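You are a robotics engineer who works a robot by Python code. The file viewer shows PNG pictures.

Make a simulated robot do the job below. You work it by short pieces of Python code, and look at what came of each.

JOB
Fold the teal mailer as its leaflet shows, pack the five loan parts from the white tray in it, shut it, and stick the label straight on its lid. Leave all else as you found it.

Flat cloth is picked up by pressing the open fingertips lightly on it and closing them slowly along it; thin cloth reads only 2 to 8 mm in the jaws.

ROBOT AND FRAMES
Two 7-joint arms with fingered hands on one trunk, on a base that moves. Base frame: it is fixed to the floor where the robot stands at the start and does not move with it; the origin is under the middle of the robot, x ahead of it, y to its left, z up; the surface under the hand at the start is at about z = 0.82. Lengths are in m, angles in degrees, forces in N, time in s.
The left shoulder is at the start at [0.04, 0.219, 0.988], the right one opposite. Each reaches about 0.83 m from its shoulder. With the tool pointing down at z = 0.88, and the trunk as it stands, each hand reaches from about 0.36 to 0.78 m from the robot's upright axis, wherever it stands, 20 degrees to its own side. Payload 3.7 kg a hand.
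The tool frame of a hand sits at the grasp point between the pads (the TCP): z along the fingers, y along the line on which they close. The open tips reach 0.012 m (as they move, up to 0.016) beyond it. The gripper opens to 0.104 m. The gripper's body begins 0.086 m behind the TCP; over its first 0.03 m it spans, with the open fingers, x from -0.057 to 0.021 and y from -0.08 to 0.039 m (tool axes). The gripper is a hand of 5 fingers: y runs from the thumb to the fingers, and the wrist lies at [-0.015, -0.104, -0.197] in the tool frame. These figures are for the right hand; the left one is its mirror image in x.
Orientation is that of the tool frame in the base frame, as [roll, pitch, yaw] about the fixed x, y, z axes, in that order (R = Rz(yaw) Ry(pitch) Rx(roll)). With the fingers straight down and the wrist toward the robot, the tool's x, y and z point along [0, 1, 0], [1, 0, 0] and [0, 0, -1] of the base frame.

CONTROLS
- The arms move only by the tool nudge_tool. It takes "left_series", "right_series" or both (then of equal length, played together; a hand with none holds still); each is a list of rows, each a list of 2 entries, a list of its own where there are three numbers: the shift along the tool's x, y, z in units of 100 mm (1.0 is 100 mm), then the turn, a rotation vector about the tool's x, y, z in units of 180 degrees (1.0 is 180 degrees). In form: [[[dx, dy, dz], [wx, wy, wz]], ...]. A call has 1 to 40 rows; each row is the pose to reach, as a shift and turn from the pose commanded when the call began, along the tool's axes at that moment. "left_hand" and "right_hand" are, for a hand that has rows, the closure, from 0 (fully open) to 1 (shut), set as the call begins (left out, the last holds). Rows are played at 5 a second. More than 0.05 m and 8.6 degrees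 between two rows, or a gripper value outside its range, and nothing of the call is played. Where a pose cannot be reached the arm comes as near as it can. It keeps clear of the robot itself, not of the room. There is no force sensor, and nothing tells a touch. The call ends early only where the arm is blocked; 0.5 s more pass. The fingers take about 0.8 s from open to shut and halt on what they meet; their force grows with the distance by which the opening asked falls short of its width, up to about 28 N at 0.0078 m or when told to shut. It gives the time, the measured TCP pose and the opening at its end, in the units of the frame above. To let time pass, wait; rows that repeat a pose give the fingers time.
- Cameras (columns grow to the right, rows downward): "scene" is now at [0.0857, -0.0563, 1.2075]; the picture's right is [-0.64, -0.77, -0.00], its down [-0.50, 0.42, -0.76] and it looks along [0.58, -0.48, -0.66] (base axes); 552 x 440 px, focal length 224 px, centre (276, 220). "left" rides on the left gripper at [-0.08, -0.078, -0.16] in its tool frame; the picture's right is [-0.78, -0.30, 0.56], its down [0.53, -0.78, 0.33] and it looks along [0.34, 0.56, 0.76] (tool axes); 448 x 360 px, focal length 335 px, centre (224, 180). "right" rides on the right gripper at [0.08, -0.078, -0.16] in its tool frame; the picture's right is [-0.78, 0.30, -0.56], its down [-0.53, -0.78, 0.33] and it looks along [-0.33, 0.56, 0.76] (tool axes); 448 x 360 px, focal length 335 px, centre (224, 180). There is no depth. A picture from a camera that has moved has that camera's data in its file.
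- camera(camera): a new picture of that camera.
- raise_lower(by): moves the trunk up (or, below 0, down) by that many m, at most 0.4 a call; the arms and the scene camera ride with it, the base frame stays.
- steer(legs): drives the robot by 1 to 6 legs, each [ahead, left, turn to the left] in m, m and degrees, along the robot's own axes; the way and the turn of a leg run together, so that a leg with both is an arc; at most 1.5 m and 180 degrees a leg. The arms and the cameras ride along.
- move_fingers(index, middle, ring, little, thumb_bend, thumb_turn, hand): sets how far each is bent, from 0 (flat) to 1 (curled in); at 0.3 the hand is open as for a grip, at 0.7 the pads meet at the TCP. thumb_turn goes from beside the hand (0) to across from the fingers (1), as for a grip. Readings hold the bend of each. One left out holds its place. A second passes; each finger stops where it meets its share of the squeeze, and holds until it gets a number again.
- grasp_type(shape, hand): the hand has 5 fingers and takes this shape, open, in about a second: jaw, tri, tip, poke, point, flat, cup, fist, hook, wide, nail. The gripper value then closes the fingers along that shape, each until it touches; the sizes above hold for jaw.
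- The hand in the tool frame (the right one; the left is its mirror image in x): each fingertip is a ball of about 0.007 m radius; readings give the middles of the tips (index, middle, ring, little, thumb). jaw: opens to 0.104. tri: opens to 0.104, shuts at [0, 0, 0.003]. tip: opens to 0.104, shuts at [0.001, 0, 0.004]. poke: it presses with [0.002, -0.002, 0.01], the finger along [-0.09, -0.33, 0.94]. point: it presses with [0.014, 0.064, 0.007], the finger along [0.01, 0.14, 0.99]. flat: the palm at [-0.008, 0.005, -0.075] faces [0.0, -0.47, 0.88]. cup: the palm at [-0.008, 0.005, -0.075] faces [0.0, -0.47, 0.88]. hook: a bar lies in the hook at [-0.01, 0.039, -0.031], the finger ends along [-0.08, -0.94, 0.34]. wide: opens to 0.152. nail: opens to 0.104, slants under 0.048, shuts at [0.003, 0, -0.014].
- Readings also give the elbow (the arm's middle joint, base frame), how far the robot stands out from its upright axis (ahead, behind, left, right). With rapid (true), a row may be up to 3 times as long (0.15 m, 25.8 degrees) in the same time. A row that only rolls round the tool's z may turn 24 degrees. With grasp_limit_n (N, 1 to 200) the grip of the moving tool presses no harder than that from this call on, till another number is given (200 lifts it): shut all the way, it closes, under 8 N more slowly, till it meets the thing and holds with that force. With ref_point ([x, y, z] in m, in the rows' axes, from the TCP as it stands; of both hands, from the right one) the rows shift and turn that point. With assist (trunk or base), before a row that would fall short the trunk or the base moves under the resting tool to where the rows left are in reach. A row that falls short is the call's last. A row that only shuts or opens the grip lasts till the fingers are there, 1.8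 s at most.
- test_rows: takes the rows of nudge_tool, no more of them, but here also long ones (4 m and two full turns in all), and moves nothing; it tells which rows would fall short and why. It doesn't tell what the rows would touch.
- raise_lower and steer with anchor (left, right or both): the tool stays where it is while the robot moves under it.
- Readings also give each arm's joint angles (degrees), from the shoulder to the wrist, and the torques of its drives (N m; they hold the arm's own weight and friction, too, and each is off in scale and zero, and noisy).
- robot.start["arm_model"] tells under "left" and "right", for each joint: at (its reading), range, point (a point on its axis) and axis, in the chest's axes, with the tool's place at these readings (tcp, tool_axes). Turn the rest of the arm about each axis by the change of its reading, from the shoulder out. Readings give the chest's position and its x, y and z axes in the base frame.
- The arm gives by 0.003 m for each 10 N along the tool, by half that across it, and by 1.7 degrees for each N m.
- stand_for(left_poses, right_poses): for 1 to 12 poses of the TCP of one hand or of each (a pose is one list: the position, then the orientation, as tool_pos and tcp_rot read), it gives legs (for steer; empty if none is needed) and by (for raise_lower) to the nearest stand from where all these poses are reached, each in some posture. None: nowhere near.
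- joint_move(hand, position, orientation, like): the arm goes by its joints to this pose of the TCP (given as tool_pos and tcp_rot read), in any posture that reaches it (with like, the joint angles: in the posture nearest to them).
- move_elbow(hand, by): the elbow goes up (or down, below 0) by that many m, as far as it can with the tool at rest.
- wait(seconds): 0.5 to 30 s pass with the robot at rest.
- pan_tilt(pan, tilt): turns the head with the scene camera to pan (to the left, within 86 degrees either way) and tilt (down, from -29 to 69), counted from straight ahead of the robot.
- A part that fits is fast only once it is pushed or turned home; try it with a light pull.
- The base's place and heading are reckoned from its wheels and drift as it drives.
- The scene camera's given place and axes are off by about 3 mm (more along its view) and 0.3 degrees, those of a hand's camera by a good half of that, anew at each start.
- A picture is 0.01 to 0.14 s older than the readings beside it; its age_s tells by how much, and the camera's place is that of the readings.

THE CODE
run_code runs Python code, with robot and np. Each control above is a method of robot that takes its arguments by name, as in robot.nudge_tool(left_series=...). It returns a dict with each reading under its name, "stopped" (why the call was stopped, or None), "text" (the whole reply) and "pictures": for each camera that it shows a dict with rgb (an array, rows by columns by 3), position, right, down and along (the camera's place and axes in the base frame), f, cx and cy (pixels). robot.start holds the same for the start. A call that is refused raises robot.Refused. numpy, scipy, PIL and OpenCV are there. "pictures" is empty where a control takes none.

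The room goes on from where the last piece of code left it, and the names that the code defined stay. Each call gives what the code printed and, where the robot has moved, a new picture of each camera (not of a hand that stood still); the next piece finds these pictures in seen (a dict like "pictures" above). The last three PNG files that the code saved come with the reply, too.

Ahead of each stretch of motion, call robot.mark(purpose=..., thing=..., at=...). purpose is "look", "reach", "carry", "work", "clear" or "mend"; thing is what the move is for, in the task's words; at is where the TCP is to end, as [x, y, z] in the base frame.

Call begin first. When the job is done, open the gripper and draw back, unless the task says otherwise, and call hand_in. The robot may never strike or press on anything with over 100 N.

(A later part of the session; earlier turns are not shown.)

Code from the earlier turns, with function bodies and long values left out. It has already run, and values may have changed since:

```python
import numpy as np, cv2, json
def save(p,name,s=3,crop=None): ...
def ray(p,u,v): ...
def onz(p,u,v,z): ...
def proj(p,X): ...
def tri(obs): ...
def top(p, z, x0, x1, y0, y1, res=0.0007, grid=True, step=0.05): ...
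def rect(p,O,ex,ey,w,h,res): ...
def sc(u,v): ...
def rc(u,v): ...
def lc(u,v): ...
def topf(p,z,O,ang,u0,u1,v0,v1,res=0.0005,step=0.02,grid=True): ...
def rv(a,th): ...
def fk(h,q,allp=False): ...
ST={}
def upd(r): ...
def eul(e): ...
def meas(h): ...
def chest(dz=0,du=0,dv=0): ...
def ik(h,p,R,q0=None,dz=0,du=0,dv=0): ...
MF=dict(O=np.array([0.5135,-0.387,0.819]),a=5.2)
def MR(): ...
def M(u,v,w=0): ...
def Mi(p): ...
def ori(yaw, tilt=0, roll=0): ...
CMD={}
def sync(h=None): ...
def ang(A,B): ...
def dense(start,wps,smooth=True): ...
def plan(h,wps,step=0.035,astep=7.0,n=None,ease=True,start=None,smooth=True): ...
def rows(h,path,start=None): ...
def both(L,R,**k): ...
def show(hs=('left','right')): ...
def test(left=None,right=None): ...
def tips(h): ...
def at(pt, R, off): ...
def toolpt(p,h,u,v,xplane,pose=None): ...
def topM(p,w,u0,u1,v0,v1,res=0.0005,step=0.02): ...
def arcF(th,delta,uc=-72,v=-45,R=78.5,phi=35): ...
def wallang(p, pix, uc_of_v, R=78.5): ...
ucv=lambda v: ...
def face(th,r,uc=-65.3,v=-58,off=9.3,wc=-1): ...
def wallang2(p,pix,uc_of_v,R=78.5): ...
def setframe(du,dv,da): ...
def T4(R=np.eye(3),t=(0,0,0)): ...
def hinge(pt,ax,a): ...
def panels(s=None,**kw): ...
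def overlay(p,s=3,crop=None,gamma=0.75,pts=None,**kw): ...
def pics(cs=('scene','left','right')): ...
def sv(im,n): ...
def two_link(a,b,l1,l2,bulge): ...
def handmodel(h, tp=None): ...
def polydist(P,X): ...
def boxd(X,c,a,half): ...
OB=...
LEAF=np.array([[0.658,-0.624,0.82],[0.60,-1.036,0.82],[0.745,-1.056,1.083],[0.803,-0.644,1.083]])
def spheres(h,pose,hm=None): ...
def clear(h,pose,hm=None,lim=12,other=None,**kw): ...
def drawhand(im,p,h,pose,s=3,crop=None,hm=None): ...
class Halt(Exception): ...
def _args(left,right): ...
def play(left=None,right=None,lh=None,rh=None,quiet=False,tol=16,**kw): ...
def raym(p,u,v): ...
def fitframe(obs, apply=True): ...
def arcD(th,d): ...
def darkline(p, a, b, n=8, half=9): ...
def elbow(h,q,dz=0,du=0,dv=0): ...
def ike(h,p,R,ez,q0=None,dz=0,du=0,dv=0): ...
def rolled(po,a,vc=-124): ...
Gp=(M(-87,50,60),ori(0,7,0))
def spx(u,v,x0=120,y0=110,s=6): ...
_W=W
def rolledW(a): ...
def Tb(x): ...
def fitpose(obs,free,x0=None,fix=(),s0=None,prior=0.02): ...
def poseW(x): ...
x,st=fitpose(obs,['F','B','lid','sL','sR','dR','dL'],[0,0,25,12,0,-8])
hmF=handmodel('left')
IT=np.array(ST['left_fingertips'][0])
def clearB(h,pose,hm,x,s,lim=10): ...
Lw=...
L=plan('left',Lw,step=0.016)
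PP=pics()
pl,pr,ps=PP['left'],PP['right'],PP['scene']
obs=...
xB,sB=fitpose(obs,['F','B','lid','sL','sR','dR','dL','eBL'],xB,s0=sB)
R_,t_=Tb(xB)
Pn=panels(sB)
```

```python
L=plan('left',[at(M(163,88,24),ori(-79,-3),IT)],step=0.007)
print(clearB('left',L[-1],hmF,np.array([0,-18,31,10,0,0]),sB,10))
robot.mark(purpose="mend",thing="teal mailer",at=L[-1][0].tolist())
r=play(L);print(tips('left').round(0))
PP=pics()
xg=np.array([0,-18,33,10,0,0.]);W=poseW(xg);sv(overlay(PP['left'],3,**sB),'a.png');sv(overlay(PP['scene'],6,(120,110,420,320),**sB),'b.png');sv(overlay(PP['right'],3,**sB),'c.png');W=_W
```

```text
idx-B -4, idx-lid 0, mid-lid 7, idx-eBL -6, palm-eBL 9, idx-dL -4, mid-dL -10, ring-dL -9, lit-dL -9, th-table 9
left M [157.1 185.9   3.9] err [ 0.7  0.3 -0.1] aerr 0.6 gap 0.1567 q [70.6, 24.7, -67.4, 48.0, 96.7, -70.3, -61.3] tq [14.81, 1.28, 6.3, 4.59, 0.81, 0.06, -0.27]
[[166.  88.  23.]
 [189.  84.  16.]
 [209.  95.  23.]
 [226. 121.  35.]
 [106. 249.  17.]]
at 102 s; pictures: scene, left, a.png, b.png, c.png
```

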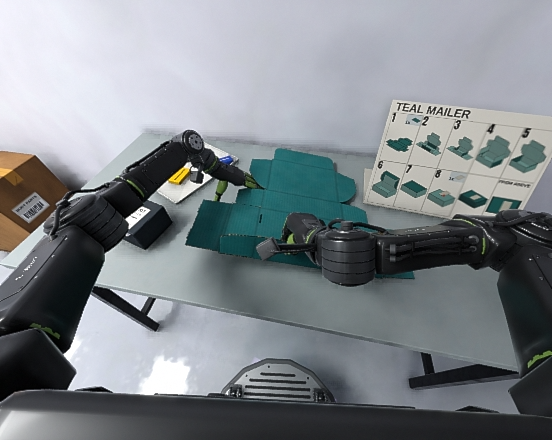

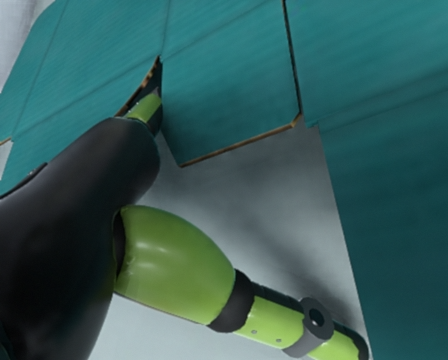

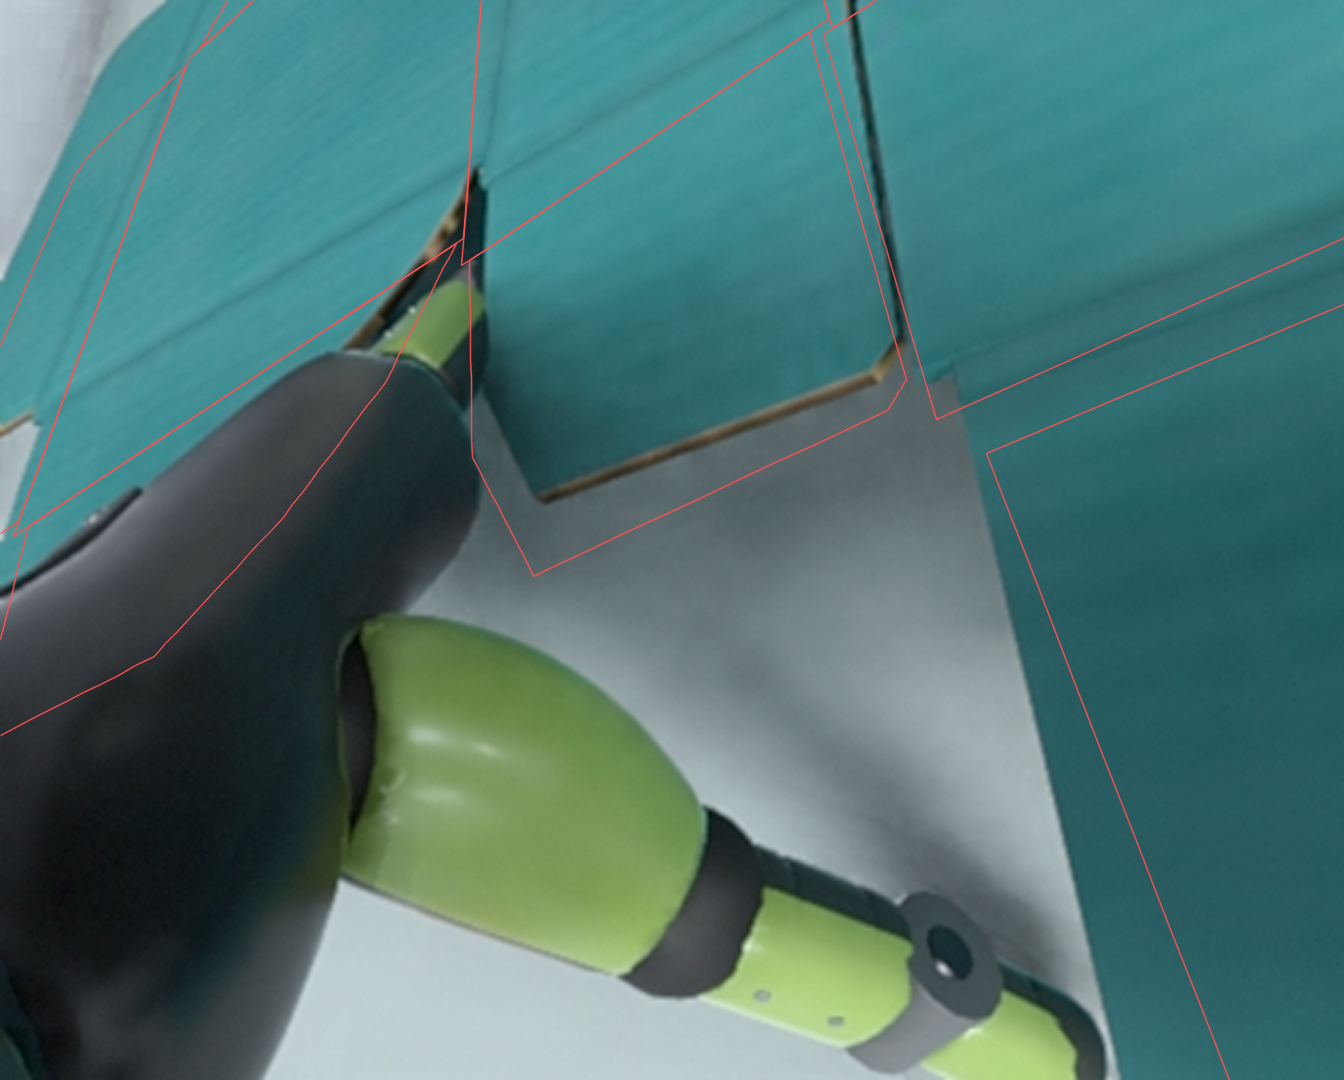

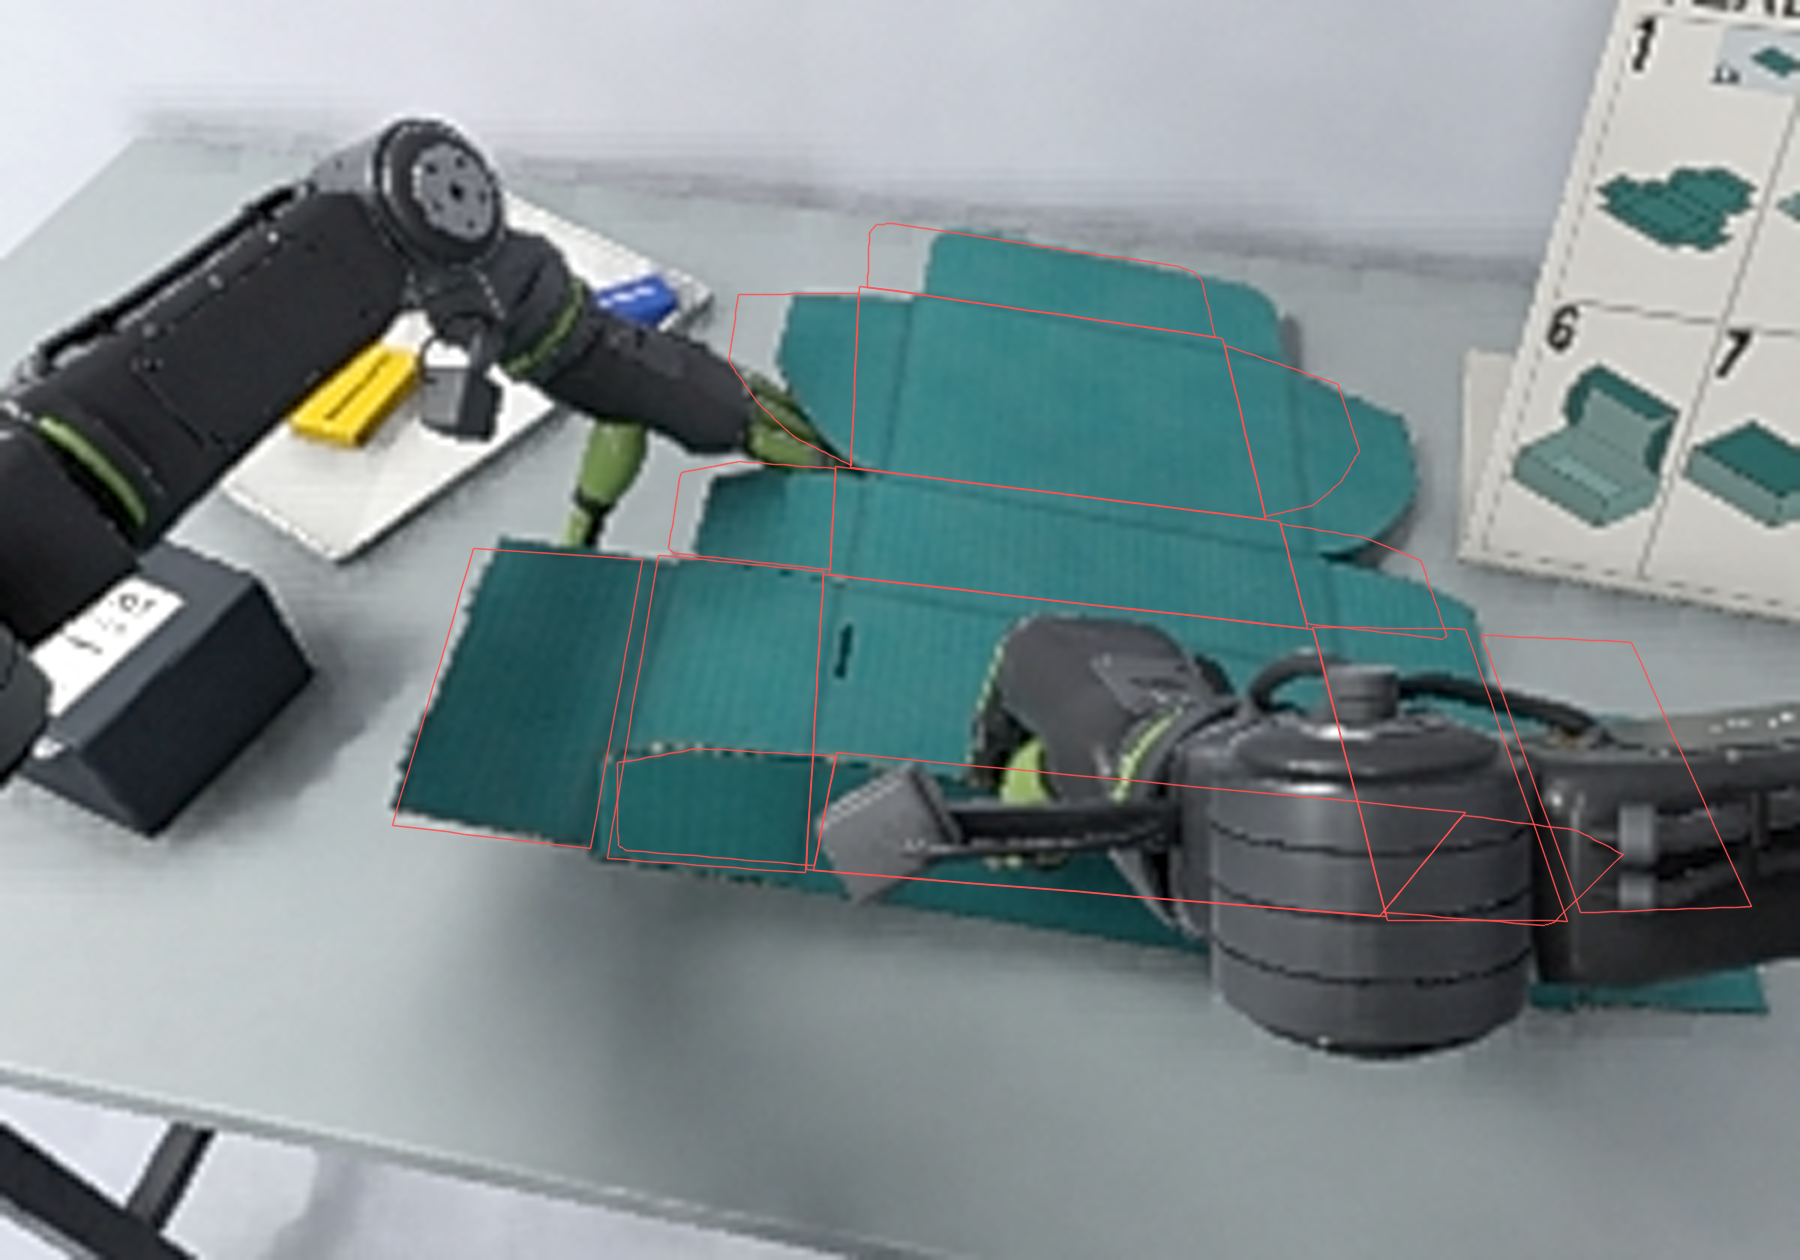

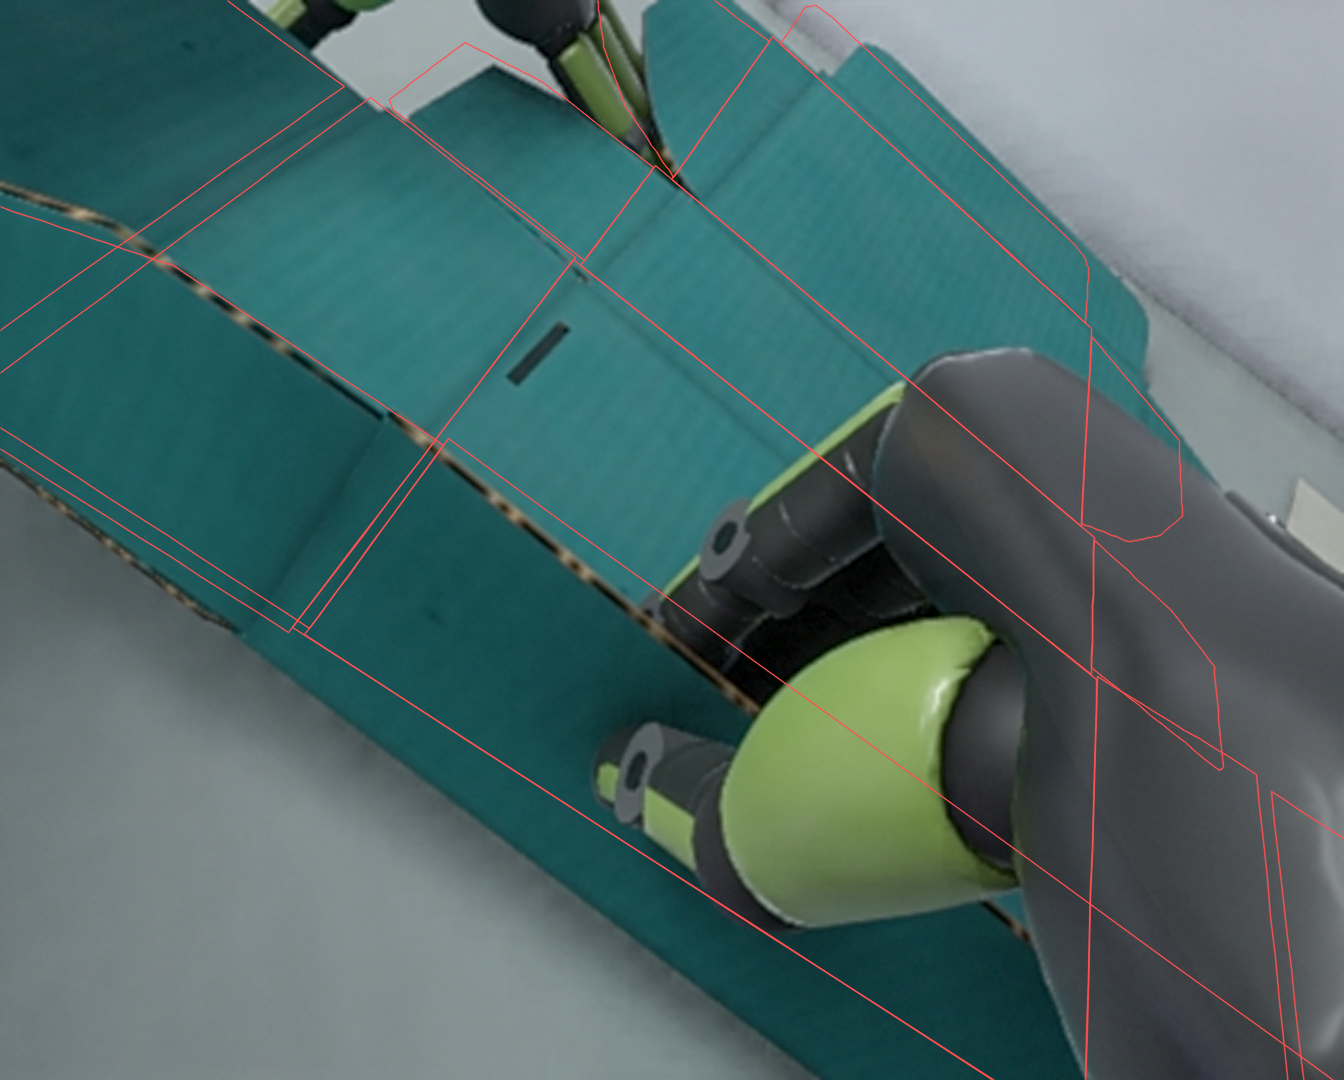

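```python
G3=(M(-87,36,60),rv([0,0,1],3)@Gp[1])
Rr=plan('right',[G3],step=0.008,astep=3)
L=plan('left',[at(M(162,94,25),ori(-80,-3),IT)],n=len(Rr))
robot.mark(purpose="carry",thing="teal mailer",at=G3[0].tolist())
r=play(L,Rr);print(ST['right_elbow'])
PP=pics()
xg=np.array([-10,-16,12,0,-8,-4.]);W=poseW(xg);sv(overlay(PP['left'],3,**sB),'a.png');sv(overlay(PP['scene'],6,(120,110,420,320),**sB),'b.png');sv(overlay(PP['right'],3,**sB),'c.png');W=_W
```

```text
left M [156.3 192.2   4.9] err [-0.8  0.5 -0.1] aerr 0.6 gap 0.1566 q [70.8, 24.7, -67.0, 46.7, 97.1, -71.5, -63.4] tq [15.35, 1.86, 6.23, 4.12, 0.7, 0.31, -0.15]
right M [-87.2  34.2  59.6] err [-0.2 -1.8 -0.4] aerr 0.3 gap 0.0 q [72.7, 21.1, -91.6, 131.2, 28.8, -103.0, 97.0] tq [12.49, -0.04, 5.96, 1.26, -0.82, -0.15, 0.02]
[0.3754, -0.7017, 1.0457]
at 104 s; pictures: scene, right, left, a.png, b.png, c.png
```

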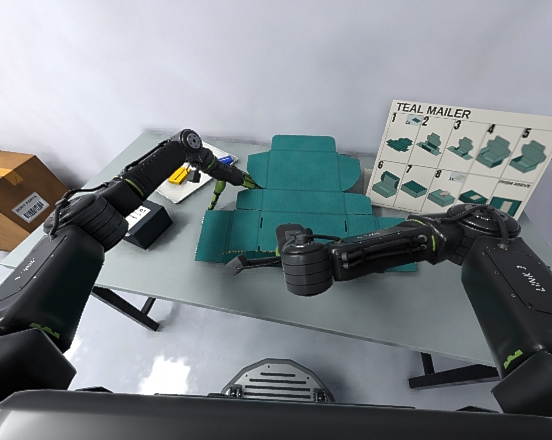

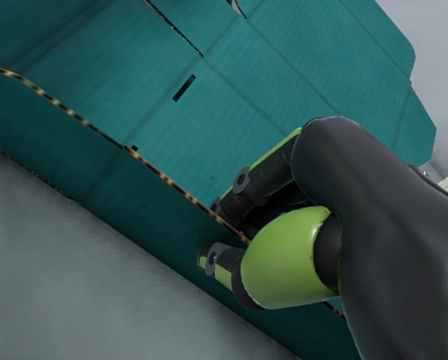

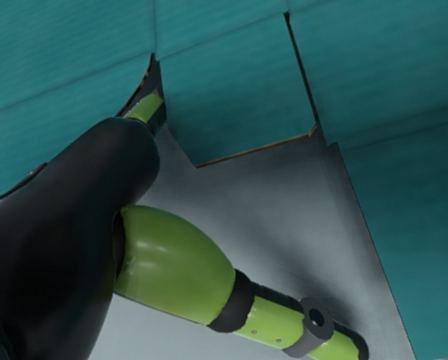

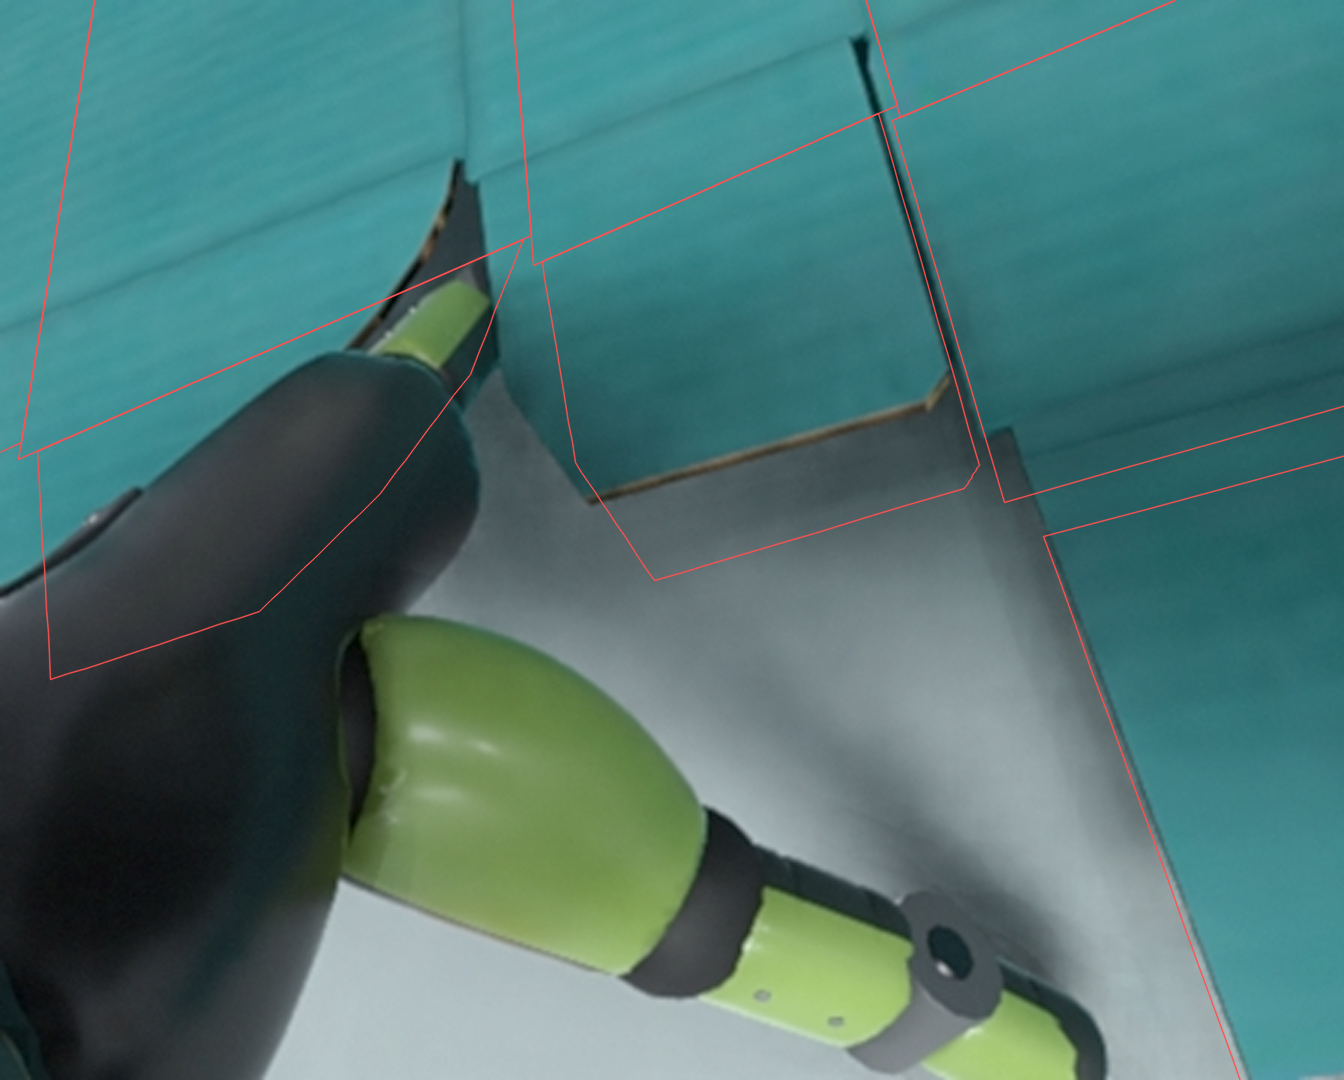

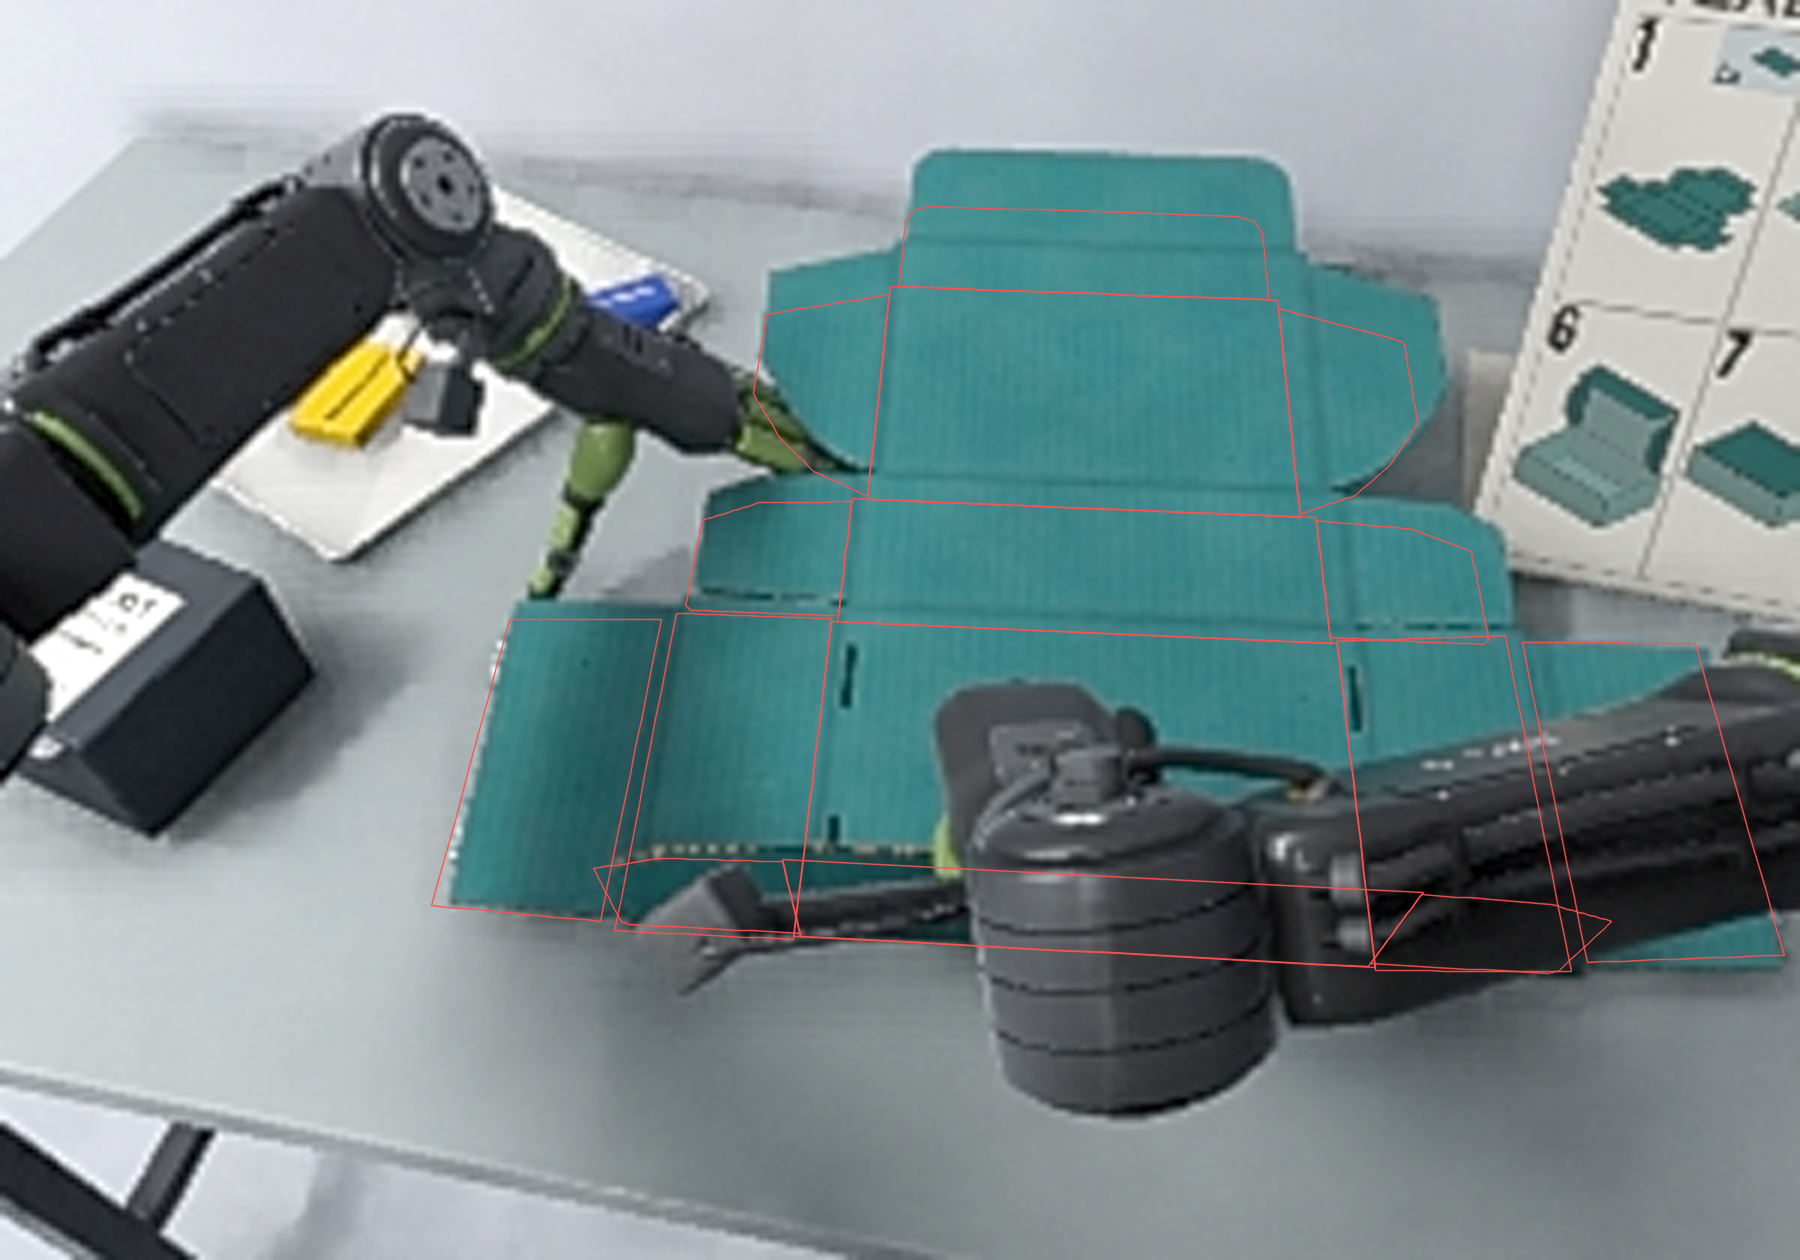

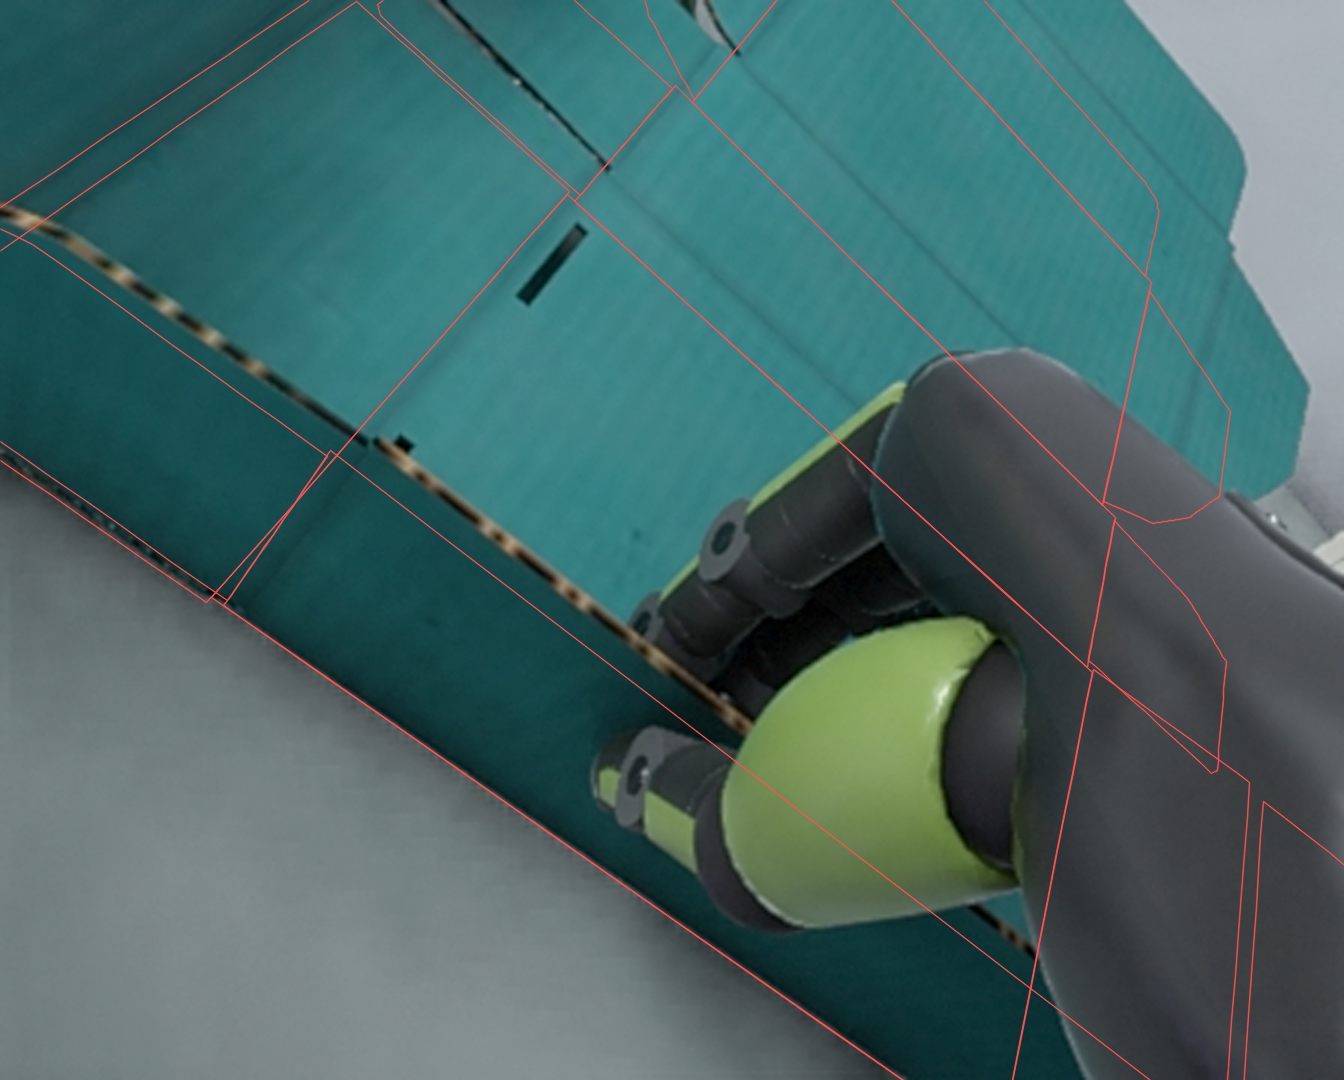

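```python
import inspect
PP=pics()
print(PP.keys())
for k in PP: save(PP[k],k+'.png',2)
print(ST['text'] if isinstance(ST,dict) and 'text' in ST else ST)
```

```text
dict_keys(['scene', 'left', 'right'])
{'stopped': None, 'clock': 104.0, 'left_tool_pos': [0.6127, -0.2007, 0.8249], 'left_tcp_rot': [-176.7, 0.0, 18.4], 'left_finger_gap': 0.1566, 'left_shape': 'fingers', 'left_bend': [0.0, 0.0, 0.0, 0.0, 0.22, 0.77], 'left_fingertips': [[-0.0106, 0.0966, -0.0246], [0.0108, 0.1049, -0.0183], [0.0326, 0.0981, -0.0251], [0.0546, 0.0753, -0.0352], [-0.0378, -0.0722, -0.0087]], 'left_joint angles': [70.8, 24.7, -67.0, 46.7, 97.1, -71.5, -63.4], 'left_joint torques': [15.35, 1.86, 6.23, 4.12, 0.7, 0.31, -0.15], 'left_elbow': [0.3047, -0.0592, 1.0484], 'right_tool_pos': [0.3933, -0.3907, 0.8796], 'right_tcp_rot': [173.1, -0.3, 100.8], 'right_finger_gap': 0.0, 'right_shape': 'wide', 'right_bend': [0.71, 0.71, 0.71, 0.72, 0.69, 1.0], 'right_fingertips': [[0.0072, 0.0043, 0.0039], [-0.012, 0.0037, 0.0043], [-0.0288, 0.0009, 0.0013], [-0.0427, 0.0009, -0.0121], [-0.0015, -0.0079, 0.003]], 'right_joint angles': [72.7, 21.1, -91.6, 131.2, 28.8, -103.0, 97.0], 'right_joint torques': [12.49, -0.04, 5.96, 1.26, -0.82, -0.15, 0.02], 'right_elbow': [0.3754, -0.7017, 1.0457], 'trunk travel left (down, up)': [-0.375, 0.096], 'robot x, y, heading': [0.0163, -0.4194, 5.2], 'stands out': [0.694, 0.36, 0.407, 0.376], 'chest position': [0.0187, -0.4193, 1.1346], 'chest axes': [[0.9958, 0.0915, -0.0027], [-0.0915, 0.9958, -0.0006], [0.0027, 0.0008, 1.0]], 'head pan, tilt': [2.0, 50.0], "left joints allow a turn about the tool's z of": [10.0, -170.0], "right joints allow a turn about the tool's z of": [70.0, -260.0], 'left hand out of reach, approached as far as the arm can': 'row 1 (row 1: the arm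 is stretched; short by 0.005 m and 0.0 degrees)', 'stopped in row 5 (left hand)': 'the arm was blocked; the commanded pose is now the measured one', 'stopped in row 13 (right hand)': 'the arm was blocked; the commanded pose is now the measured one', 'taken': ''}
at 104 s; pictures: scene.png, left.png, right.png
```

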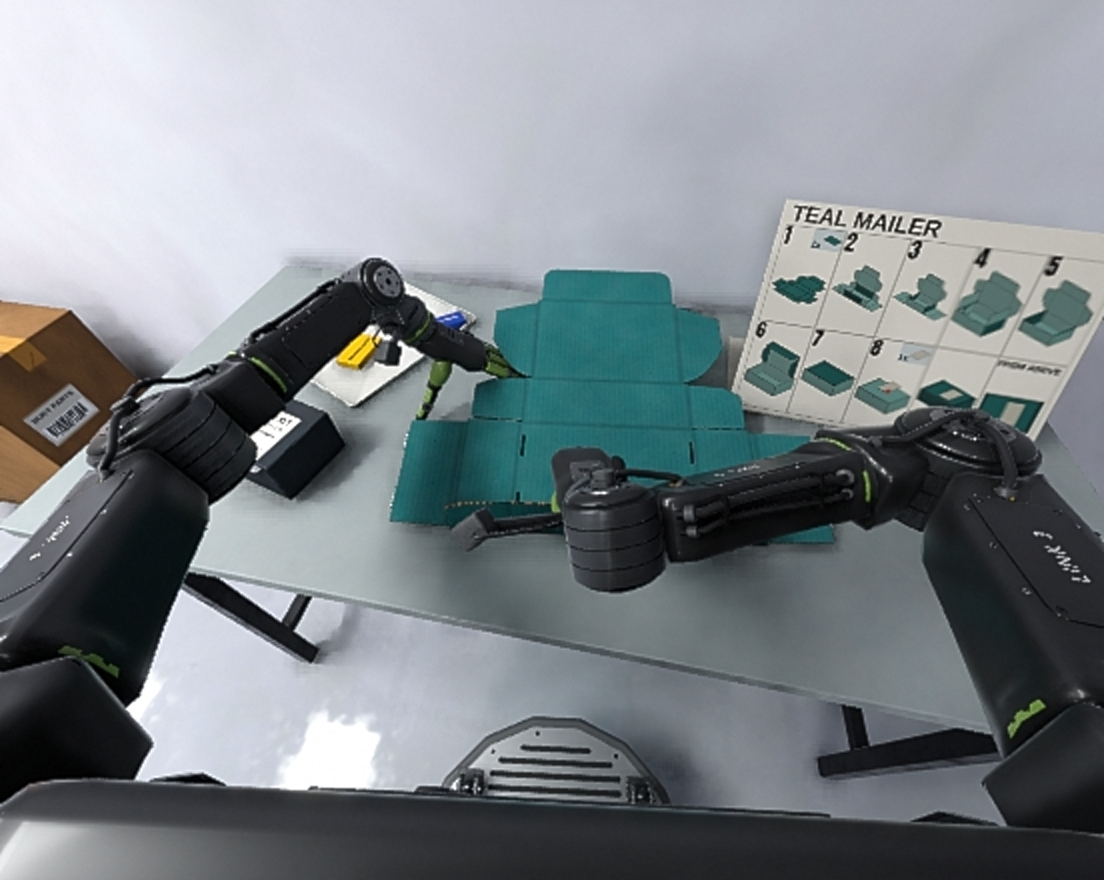

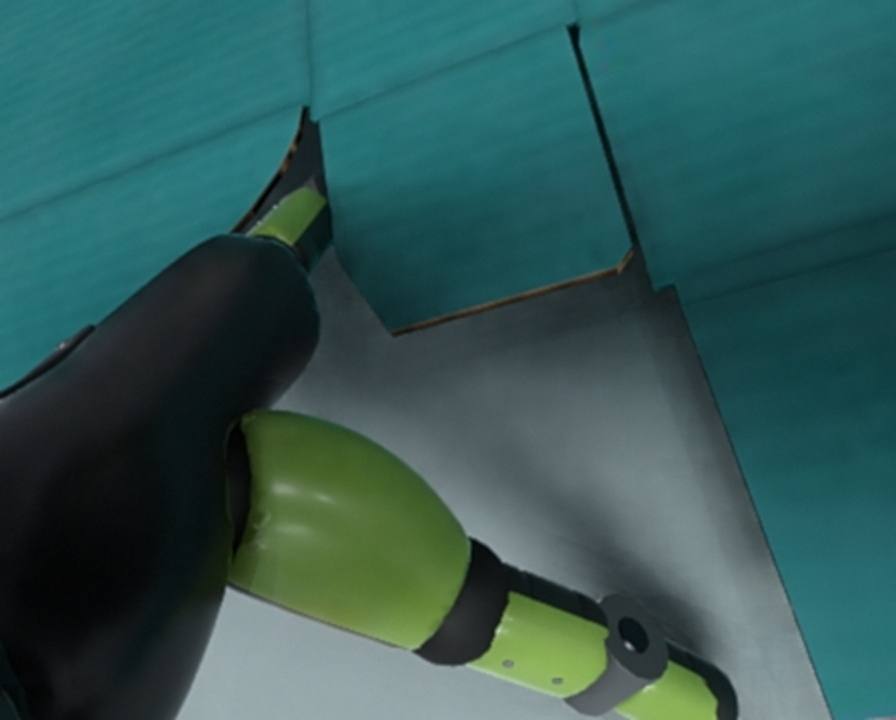

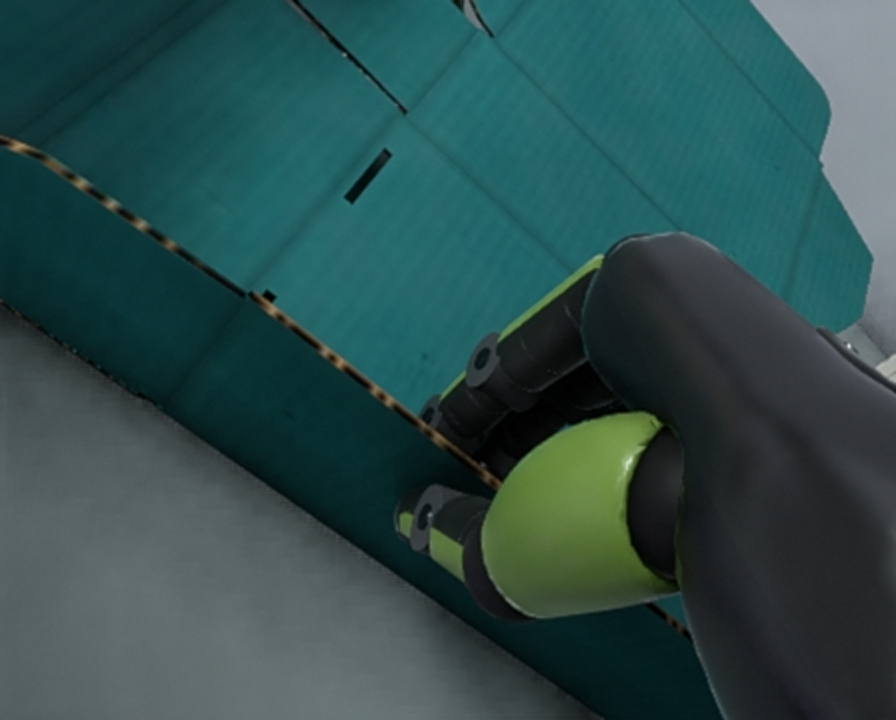

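```python
def grid(p,s,crop,gamma=0.75,step=10):
    x0,y0,x1,y1=crop
    im=cv2.resize(np.ascontiguousarray(p['rgb'][y0:y1,x0:x1]),None,fx=s,fy=s,interpolation=cv2.INTER_CUBIC)
    im=(255*(im/255.)**gamma).astype(np.uint8)
    for x in range((x0//step+1)*step,x1,step):
        cv2.line(im,((x-x0)*s,0),((x-x0)*s,6),(255,255,0),1)
        if x%(2*step)==0: cv2.putText(im,str(x),((x-x0)*s-12,18),0,0.38,(255,255,0),1)
    for y in range((y0//step+1)*step,y1,step):
        cv2.line(im,(0,(y-y0)*s),(6,(y-y0)*s),(255,255,0),1)
        if y%(2*step)==0: cv2.putText(im,str(y),(8,(y-y0)*s+4),0,0.38,(255,255,0),1)
    return im
sv(grid(PP['scene'],5,(180,120,430,290)),'a.png')
for n,P in panels().items(): print(n,P[:,:2].round(0).tolist())
```

```text
base [[-82.0, 124.0], [82.0, 124.0], [82.0, -124.0], [-82.0, -124.0]]
F [[-82.0, 121.0], [-90.0, 121.0], [-90.0, -121.0], [-82.0, -121.0]]
B [[82.0, 121.0], [160.0, 121.0], [160.0, -121.0], [82.0, -121.0]]
lid [[160.0, 113.0], [319.0, 113.0], [319.0, -113.0], [160.0, -113.0]]
tuck [[319.0, 108.0], [376.0, 108.0], [386.0, 104.0], [390.0, 94.0], [390.0, -94.0], [386.0, -104.0], [376.0, -108.0], [319.0, -108.0]]
eFL [[-82.0, 121.0], [-89.0, 121.0], [-89.0, 170.0], [-88.0, 198.0], [-82.0, 198.0], [-82.0, 195.0]]
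eBL [[85.0, 121.0], [158.0, 121.0], [155.0, 170.0], [142.0, 198.0], [88.0, 198.0], [85.0, 195.0]]
dL [[162.0, 113.0], [312.0, 113.0], [289.0, 182.0], [228.0, 182.0], [198.0, 164.0], [176.0, 143.0]]
sL [[83.0, 124.0], [83.0, 202.0], [-83.0, 202.0], [-83.0, 124.0]]
iL [[79.0, 209.0], [76.0, 285.0], [-76.0, 285.0], [-79.0, 209.0]]
eFR [[-82.0, -121.0], [-89.0, -121.0], [-89.0, -170.0], [-88.0, -198.0], [-82.0, -198.0], [-82.0, -195.0]]
eBR [[85.0, -121.0], [158.0, -121.0], [155.0, -170.0], [142.0, -198.0], [88.0, -198.0], [85.0, -195.0]]
dR [[162.0, -113.0], [312.0, -113.0], [289.0, -182.0], [228.0, -182.0], [198.0, -164.0], [176.0, -143.0]]
sR [[83.0, -124.0], [83.0, -202.0], [-83.0, -202.0], [-83.0, -124.0]]
iR [[79.0, -209.0], [76.0, -285.0], [-76.0, -285.0], [-79.0, -209.0]]
at 104 s; pictures: a.png
```

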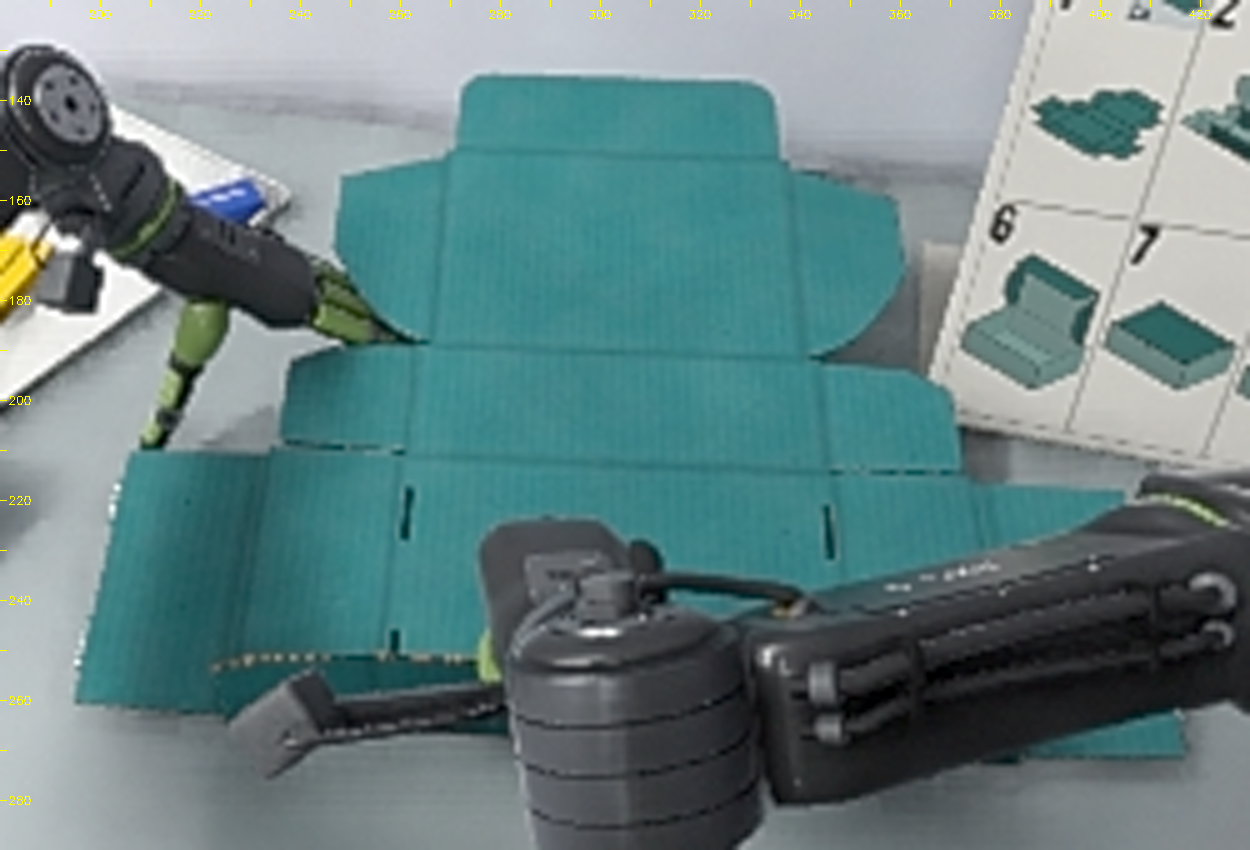

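```python
S,L_,R_c=PP['scene'],PP['left'],PP['right']
obs=[(S,206,210.4,'iL',1),(S,195.4,260.6,'iL',2),(S,417.2,271.4,'iR',2),(S,248.4,155.4,'dL',2),(S,359.2,159.4,'dR',2),(S,270,150.4,'lid',1),(S,337.6,152,'lid',2),(S,261,210.6,'B',0),(S,346.4,214.6,'B',3),(S,263,188.6,'B',1),(S,344.8,192.4,'B',2),
(L_,196.5,167,'eBL',3),(L_,310,135,'eBL',4),(L_,286.5,13.5,'B',0),(L_,159,60,'B',1),(L_,338.5,143,'iL',0),(R_c,202.5,55,'B',0),(R_c,124,147,'F',1),(R_c,81,202.5,'F',0),(R_c,246,18,'B',1)]
xB,sB=fitpose(obs,['F','B','lid','sL','sR','dL','dR','eBL'],x0=[-10,-20,15,0,-12,-4])
print(tips('left').round(1));print(tips('right').round(1))
R_,t_=Tb(xB)
print('in blank',((tips('left')-t_)@R_).round(1),((tips('right')-t_)@R_).round(1))
W=poseW(xB);sv(overlay(S,4,(180,120,430,290),**sB),'a.png');sv(overlay(R_c,2,**sB),'b.png');W=_W
```

```text
pose [-10.4 -21.1  18.6  -1.  -14.8  -4.2] {'F': 103.2, 'B': -1.9, 'lid': -0.5, 'sL': 7.3, 'sR': 2.8, 'dL': 4.1, 'dR': -0.2, 'eBL': 2.9} rms 2.0 [-2. -3. -3. -2. -0. -0.  0. -0. -0. -0. -0. -0. -1. -0.  0.  0. -1. -1.
  0. -0. -2. -1. -3.  1. -1.  1.  3. -4. -2.  0. -1.  2.  1.  6.  0.  0.
  0.  4. -5. -0.]
[[163.7  94.1  23.9]
 [186.1  90.2  17.1]
 [206.4 100.4  24.3]
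 [224.  126.2  35.7]
 [106.1 255.7  17.7]]
[[-82.8  41.7  56.3]
 [-82.4  22.4  55.7]
 [-84.7   5.5  58.3]
 [-85.6  -8.5  71.5]
 [-94.6  32.3  55.7]]
in blank [[161.1 128.1 -34.8]
 [181.3 126.  -47.1]
 [202.  137.7 -45. ]
 [220.1 164.6 -37.5]
 [ 92.6 284.9 -20.4]] [[-64.7  56.3  57. ]
 [-63.1  37.2  55.6]
 [-63.4  20.1  58.1]
 [-60.    5.8  70.6]
 [-75.5  46.1  59. ]]
at 104 s; pictures: a.png, b.png
```

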